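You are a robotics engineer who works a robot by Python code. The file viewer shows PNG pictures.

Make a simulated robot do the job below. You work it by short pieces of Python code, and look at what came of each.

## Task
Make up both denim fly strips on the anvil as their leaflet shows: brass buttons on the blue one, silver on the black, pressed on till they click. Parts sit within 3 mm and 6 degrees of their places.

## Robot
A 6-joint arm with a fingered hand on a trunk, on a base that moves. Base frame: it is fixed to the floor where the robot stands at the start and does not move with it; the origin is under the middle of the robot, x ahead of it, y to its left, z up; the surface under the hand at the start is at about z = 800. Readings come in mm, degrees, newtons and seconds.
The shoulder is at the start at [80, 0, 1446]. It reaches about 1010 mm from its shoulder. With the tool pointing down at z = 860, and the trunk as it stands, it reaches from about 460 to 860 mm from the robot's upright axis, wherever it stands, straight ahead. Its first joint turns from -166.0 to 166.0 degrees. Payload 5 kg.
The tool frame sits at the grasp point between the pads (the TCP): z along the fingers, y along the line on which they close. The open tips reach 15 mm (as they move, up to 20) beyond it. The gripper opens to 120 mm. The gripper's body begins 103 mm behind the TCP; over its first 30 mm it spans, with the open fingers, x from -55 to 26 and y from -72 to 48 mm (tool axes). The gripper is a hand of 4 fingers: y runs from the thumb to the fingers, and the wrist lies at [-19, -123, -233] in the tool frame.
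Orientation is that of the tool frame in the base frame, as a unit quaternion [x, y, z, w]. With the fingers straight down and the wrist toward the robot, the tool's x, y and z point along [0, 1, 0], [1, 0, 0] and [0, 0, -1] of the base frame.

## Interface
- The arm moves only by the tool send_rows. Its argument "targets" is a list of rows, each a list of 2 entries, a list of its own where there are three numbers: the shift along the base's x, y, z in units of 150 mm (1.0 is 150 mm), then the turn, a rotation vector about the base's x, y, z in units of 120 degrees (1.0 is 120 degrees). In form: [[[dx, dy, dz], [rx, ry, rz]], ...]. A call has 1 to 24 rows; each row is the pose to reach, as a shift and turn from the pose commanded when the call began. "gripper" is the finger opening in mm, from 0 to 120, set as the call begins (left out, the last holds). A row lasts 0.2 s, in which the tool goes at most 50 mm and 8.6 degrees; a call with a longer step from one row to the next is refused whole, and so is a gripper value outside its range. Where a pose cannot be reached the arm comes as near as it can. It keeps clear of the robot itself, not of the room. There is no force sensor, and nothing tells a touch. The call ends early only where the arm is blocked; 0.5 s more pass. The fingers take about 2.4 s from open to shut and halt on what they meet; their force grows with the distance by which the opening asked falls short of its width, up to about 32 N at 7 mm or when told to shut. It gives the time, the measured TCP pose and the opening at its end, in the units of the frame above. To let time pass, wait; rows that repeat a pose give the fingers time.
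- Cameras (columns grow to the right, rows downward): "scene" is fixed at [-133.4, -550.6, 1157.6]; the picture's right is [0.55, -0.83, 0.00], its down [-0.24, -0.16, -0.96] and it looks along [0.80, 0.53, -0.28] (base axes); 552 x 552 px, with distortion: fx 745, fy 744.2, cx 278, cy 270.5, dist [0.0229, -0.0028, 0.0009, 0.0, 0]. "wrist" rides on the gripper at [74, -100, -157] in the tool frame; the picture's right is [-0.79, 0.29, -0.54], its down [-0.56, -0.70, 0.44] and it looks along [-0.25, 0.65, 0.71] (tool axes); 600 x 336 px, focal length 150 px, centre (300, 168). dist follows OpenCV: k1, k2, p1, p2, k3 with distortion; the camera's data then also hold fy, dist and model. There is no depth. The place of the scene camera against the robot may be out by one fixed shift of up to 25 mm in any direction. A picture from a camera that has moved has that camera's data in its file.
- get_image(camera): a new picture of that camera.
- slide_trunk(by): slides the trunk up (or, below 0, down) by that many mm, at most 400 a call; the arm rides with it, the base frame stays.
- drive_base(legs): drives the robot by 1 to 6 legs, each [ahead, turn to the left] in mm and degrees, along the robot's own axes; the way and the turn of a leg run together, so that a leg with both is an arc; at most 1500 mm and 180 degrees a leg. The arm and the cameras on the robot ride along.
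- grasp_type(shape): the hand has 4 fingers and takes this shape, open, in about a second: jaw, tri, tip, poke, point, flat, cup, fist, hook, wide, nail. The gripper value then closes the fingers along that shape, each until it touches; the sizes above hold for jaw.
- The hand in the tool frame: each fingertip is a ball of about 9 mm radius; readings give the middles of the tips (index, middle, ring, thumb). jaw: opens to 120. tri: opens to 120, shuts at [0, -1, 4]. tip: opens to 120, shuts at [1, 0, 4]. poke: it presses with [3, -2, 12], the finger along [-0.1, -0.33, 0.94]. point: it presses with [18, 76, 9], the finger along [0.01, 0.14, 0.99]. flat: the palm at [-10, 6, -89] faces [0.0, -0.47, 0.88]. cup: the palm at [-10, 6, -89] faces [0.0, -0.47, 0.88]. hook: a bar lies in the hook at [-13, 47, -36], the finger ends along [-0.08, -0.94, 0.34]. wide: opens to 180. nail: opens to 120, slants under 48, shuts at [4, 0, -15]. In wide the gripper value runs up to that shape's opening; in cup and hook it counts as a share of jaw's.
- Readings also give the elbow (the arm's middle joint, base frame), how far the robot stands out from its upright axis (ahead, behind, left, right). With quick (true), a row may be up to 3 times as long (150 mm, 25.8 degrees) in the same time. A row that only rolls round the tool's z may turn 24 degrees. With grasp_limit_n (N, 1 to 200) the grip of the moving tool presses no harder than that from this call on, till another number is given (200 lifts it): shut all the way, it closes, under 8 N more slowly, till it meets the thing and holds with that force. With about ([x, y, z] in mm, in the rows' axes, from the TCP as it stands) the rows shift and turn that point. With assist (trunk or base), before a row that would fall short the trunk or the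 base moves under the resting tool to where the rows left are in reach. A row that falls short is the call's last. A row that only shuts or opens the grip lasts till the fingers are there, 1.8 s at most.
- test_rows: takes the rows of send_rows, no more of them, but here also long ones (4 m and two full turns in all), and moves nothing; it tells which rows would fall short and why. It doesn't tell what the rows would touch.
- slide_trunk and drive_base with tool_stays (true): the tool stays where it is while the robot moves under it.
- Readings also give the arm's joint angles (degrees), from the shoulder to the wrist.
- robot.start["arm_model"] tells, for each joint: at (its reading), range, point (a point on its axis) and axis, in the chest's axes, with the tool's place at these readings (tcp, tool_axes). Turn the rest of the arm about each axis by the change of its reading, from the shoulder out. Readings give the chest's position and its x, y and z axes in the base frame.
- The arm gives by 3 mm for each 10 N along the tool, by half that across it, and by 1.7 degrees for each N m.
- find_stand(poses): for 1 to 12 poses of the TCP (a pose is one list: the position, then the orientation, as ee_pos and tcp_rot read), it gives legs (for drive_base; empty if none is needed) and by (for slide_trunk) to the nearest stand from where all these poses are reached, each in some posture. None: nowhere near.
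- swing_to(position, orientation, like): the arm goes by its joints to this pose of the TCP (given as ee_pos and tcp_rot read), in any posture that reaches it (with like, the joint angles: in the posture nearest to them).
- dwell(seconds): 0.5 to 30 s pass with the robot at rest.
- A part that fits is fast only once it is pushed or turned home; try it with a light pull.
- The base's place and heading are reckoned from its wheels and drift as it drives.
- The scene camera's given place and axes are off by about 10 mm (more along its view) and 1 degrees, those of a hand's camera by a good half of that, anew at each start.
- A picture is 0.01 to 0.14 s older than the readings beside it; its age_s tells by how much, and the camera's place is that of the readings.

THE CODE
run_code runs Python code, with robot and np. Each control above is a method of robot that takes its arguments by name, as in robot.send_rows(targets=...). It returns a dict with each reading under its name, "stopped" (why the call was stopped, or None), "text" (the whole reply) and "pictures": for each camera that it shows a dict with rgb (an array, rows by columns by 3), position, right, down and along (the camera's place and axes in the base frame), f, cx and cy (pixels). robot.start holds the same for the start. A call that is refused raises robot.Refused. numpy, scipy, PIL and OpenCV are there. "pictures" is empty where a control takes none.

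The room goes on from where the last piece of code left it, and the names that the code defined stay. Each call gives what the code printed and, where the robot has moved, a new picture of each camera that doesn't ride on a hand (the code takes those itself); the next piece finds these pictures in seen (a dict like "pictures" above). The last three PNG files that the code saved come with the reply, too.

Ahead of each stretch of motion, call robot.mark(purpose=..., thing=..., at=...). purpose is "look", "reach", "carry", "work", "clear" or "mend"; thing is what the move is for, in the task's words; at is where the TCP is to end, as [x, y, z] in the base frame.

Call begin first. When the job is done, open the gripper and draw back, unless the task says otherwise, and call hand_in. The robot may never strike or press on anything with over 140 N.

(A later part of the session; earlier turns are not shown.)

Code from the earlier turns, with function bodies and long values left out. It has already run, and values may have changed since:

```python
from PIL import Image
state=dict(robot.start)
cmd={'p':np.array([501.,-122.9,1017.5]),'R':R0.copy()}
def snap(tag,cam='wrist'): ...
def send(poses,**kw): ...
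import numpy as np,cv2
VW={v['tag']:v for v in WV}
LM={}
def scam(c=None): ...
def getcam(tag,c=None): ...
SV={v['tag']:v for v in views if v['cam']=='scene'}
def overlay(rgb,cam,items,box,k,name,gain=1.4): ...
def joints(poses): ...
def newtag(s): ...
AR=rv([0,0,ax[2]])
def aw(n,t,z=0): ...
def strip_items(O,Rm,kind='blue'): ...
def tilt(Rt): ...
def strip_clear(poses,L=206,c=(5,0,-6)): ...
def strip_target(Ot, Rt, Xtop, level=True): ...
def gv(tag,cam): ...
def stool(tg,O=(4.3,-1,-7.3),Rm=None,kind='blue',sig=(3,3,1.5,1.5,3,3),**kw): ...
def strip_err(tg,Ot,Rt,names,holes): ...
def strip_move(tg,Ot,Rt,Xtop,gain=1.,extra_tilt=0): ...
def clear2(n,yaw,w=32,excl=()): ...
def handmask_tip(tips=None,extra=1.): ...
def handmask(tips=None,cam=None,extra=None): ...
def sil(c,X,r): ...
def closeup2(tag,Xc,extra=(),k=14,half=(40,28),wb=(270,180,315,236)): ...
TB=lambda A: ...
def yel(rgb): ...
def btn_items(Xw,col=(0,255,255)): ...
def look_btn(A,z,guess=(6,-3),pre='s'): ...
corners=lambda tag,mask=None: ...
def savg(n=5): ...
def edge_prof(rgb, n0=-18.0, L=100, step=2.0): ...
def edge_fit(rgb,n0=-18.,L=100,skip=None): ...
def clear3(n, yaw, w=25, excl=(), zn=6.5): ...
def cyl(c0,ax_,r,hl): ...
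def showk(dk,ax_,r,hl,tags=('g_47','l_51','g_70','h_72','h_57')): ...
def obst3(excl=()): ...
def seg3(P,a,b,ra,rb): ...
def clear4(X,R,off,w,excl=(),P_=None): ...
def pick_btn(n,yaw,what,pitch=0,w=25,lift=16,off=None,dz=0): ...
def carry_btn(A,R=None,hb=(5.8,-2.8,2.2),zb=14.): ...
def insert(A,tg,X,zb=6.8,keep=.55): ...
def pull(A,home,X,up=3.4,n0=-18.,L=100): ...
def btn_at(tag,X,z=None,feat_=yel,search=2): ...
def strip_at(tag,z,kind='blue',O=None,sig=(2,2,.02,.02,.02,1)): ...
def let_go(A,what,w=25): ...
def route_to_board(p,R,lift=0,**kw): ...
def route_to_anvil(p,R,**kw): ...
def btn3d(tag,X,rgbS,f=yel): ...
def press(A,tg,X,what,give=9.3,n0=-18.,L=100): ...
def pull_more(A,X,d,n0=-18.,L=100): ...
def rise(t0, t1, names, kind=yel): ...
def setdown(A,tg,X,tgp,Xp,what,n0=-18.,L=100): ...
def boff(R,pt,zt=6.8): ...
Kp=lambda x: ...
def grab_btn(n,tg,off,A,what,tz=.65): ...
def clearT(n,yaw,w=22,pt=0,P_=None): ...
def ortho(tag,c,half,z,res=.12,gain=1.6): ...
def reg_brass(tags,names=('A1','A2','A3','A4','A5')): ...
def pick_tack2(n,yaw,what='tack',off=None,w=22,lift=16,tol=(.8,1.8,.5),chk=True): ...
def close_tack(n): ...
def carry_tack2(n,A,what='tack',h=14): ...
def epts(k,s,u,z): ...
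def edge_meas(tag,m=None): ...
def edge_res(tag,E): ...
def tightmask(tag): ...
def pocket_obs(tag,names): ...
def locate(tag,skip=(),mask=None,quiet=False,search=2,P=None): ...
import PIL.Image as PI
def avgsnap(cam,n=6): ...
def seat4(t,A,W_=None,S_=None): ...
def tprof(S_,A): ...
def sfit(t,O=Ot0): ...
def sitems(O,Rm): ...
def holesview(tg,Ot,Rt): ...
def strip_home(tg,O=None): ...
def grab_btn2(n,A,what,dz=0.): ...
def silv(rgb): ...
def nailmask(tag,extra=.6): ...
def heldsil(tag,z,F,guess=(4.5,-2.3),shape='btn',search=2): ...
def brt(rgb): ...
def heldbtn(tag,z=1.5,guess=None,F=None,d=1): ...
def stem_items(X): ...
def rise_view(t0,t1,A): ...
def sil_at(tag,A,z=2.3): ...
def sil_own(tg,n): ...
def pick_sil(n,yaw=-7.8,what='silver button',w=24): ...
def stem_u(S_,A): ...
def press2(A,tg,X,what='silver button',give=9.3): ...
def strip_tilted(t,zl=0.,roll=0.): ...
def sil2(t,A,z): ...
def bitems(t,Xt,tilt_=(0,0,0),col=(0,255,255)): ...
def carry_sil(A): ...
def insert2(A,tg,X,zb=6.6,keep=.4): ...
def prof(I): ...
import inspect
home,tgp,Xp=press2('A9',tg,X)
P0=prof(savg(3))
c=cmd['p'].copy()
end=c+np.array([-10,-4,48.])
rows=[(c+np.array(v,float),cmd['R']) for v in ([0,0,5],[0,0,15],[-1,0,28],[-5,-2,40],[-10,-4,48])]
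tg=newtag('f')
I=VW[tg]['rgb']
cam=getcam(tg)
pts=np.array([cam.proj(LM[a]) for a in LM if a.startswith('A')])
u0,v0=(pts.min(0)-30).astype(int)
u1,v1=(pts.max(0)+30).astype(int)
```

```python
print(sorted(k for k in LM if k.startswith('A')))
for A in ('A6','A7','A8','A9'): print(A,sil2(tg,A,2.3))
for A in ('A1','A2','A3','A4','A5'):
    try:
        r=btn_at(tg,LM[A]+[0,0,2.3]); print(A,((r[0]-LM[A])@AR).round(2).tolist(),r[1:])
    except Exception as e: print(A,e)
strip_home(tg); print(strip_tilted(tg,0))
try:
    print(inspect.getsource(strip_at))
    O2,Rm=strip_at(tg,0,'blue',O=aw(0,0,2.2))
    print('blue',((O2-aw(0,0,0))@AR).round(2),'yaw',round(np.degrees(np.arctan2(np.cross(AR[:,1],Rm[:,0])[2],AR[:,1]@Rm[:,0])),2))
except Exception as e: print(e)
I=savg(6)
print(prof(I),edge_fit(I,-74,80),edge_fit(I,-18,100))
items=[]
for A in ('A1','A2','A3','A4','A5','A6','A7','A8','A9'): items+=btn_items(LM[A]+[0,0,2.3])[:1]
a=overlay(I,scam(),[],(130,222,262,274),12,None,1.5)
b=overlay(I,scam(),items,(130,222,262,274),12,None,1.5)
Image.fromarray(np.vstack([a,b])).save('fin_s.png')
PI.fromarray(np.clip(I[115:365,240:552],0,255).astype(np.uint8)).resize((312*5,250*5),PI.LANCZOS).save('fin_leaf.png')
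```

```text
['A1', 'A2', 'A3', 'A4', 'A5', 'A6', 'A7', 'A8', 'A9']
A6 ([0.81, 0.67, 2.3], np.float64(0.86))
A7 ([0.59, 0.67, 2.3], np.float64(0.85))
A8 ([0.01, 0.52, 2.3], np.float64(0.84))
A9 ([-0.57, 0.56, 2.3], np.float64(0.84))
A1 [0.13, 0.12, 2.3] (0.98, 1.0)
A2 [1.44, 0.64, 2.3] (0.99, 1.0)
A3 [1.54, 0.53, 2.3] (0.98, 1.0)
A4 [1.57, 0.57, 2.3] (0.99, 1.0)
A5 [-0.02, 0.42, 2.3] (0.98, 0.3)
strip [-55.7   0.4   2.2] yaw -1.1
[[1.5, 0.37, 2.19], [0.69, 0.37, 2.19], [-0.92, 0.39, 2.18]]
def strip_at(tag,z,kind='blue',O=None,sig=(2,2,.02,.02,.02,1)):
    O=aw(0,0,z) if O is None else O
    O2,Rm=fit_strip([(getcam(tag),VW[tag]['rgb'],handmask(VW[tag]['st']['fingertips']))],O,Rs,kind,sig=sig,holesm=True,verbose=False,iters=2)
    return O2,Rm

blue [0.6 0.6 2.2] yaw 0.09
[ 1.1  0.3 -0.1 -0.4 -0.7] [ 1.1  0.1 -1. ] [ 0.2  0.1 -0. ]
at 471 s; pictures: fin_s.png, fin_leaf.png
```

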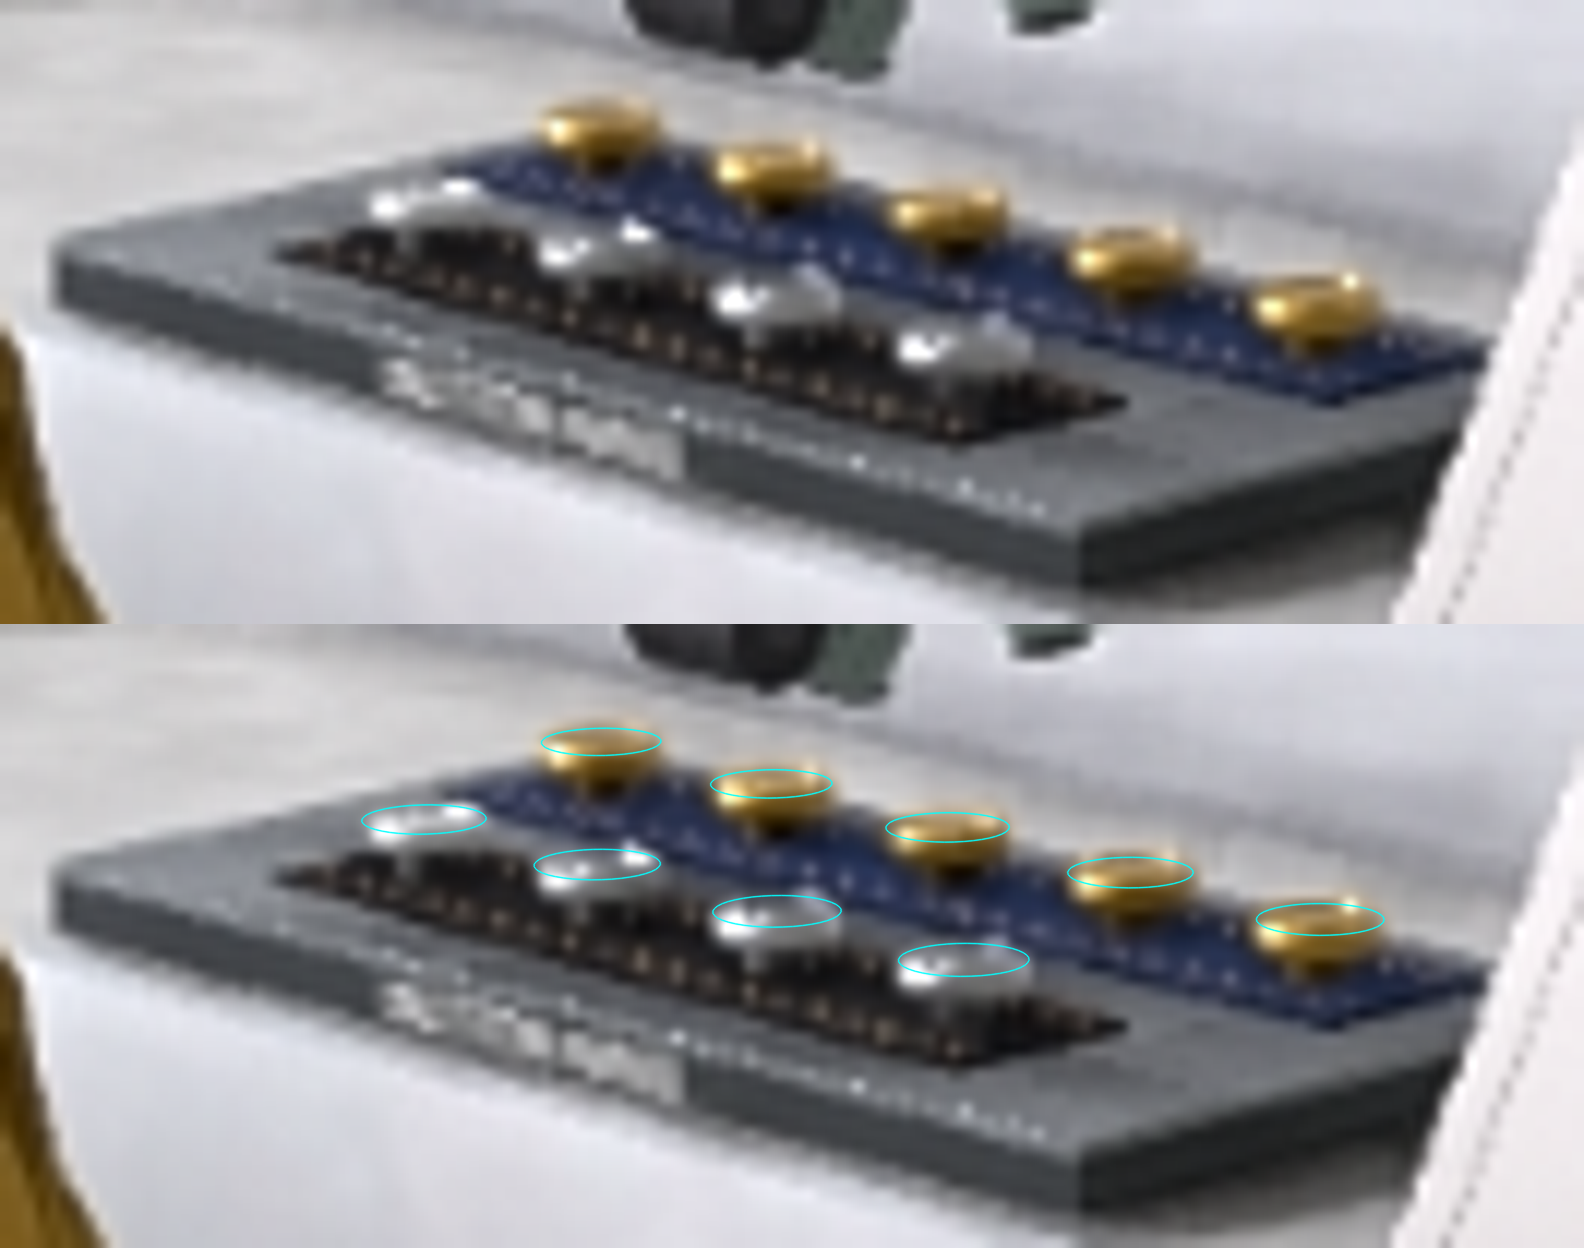

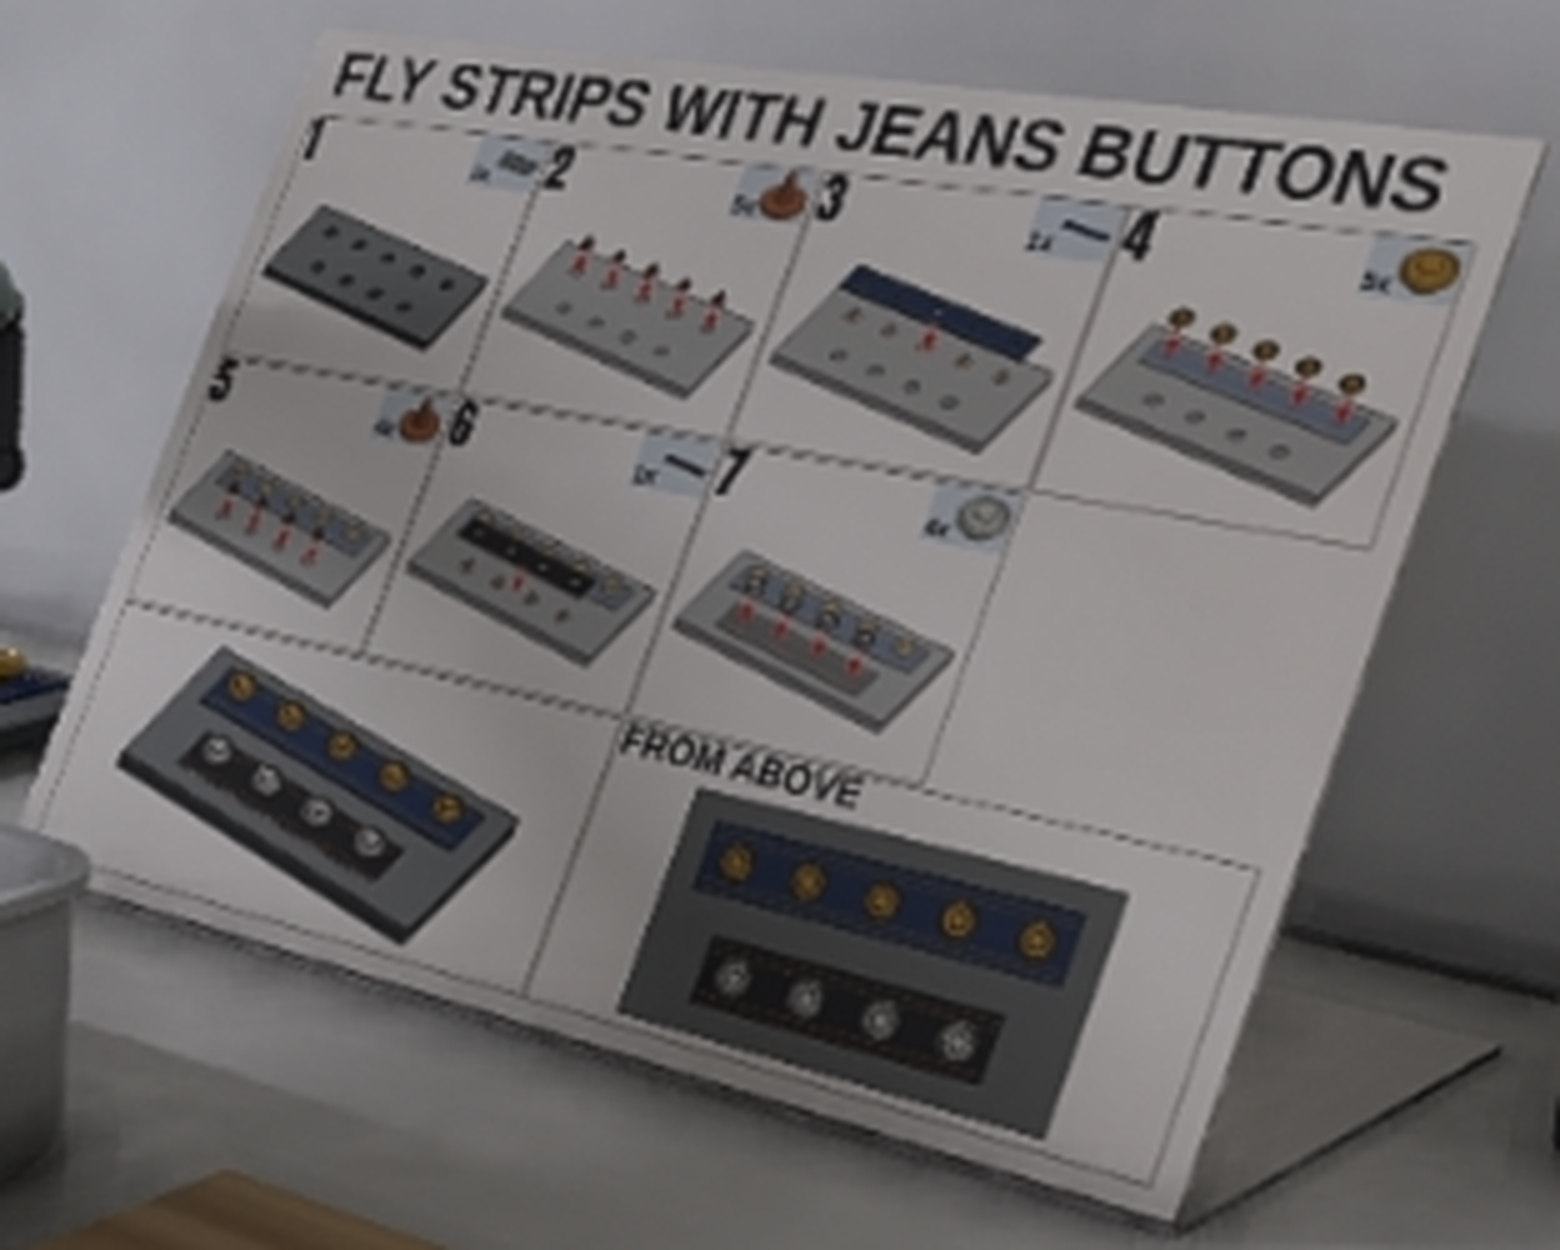

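```python
c=cmd['p'].copy()
end=np.array([805.,262.,985.])
d=end-c
fr=[(.03,.12),(.14,.32),(.36,.56),(.62,.78),(.86,.93),(1,1)]
rows=[(c+d*np.array([a,a,b]),cmd['R']) for a,b in fr]
print(np.round(joints(rows),1))
ok=joints(rows)[:,4].min()>-12
if ok:
    robot.mark(purpose='clear',thing='denim fly strips',at=end.tolist())
    send(rows,gripper=80)
    print(state['ee_pos'],state.get('stopped'))
    I=savg(4)
    print(prof(I),edge_fit(I,-74,80),edge_fit(I,-18,100))
    Image.fromarray(overlay(I,scam(),items,(130,222,262,274),12,None,1.5)).save('fin_s2.png')
    W=robot.get_image(camera='wrist')['pictures']['wrist']['rgb']
    PI.fromarray(W).resize((1800,1008),PI.LANCZOS).save('fin_w2.png')
```

```text
[[ 884.3  282.1  880.5  -28.7    6.1    0.    98.1  -14.3  -70.    23.4    0.   432.3  192.8 1067.2]
 [ 875.3  279.8  904.3  -28.7    5.4    0.   103.   -13.9  -74.1   22.3    0.   427.5  191.6 1066.2]
 [ 857.3  275.3  932.8  -28.8    3.9    0.   109.8  -13.6  -79.2   21.1    0.   417.2  188.9 1064.3]
 [ 836.1  269.9  958.9  -28.8    2.2    0.   116.5  -13.5  -84.1   19.9    0.   405.7  185.9 1062.6]
 [ 816.4  264.9  976.7  -28.8    0.6    0.   121.7  -13.5  -87.5   19.1    0.   394.3  182.9 1061.2]
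 [ 805.   262.   985.   -28.9   -0.5    0.   124.4  -13.5  -89.2   18.7    0.   387.3  181.  1060.4]]
[804.7, 260.4, 984.3] None
[ 1.1  0.2 -0.1 -0.4 -0.7] [ 1.1  0.1 -1. ] [ 0.2  0.1 -0. ]
at 473 s; pictures: scene, fin_s2.png, fin_w2.png
```

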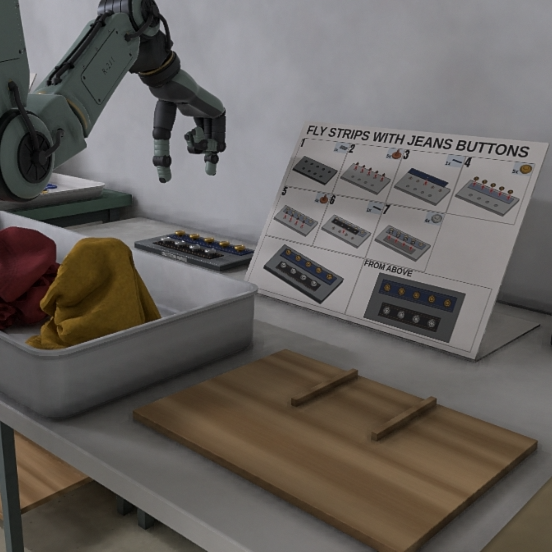

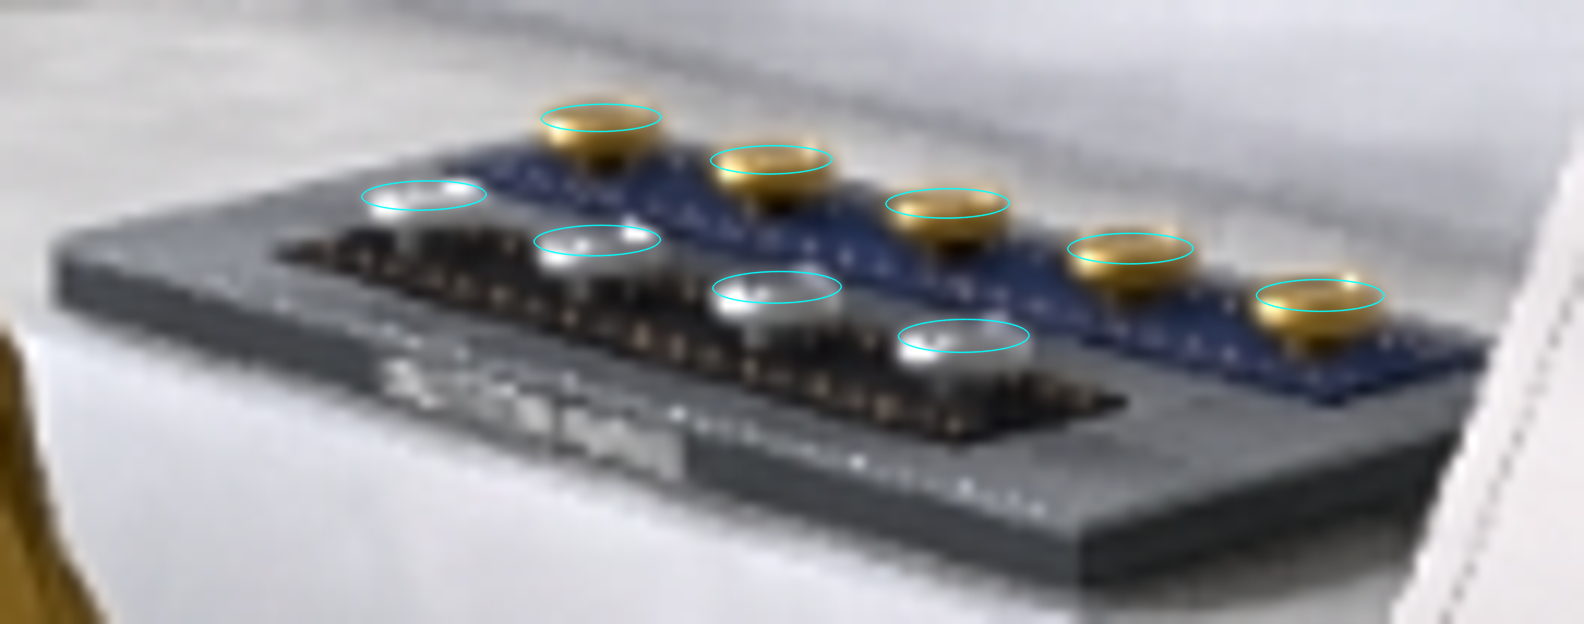

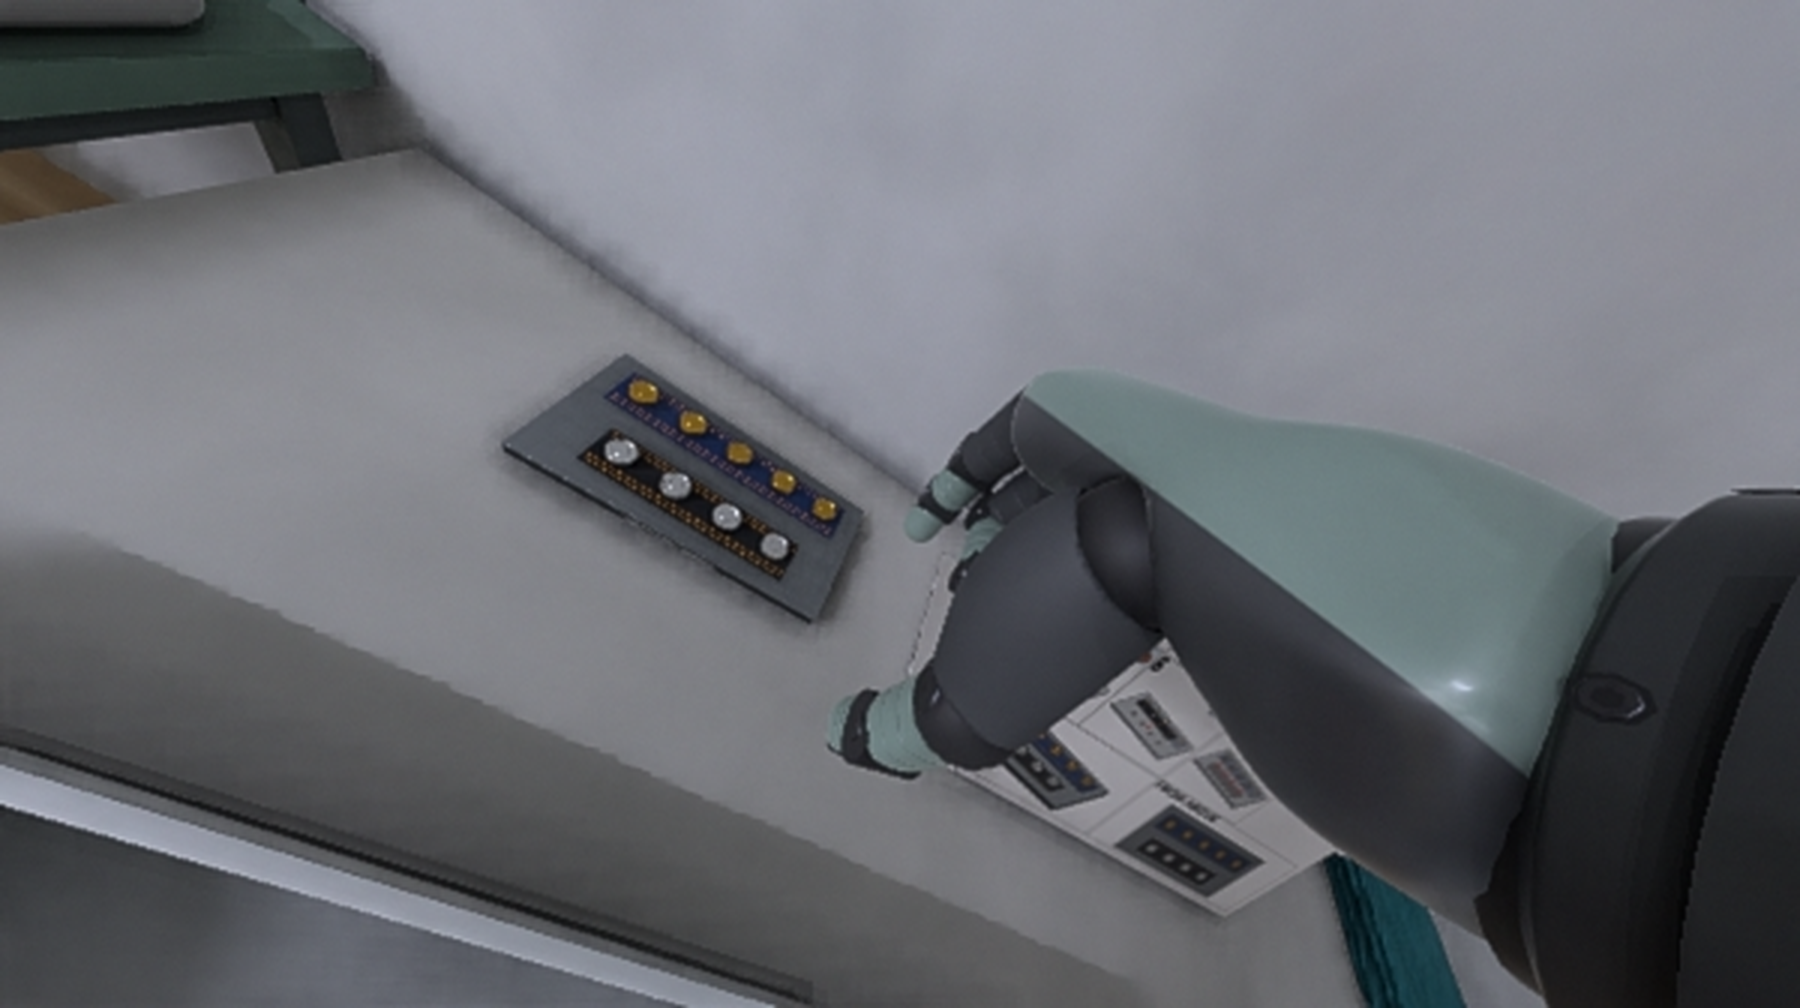

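Request:
hand_in()

```text
Handed in.
```

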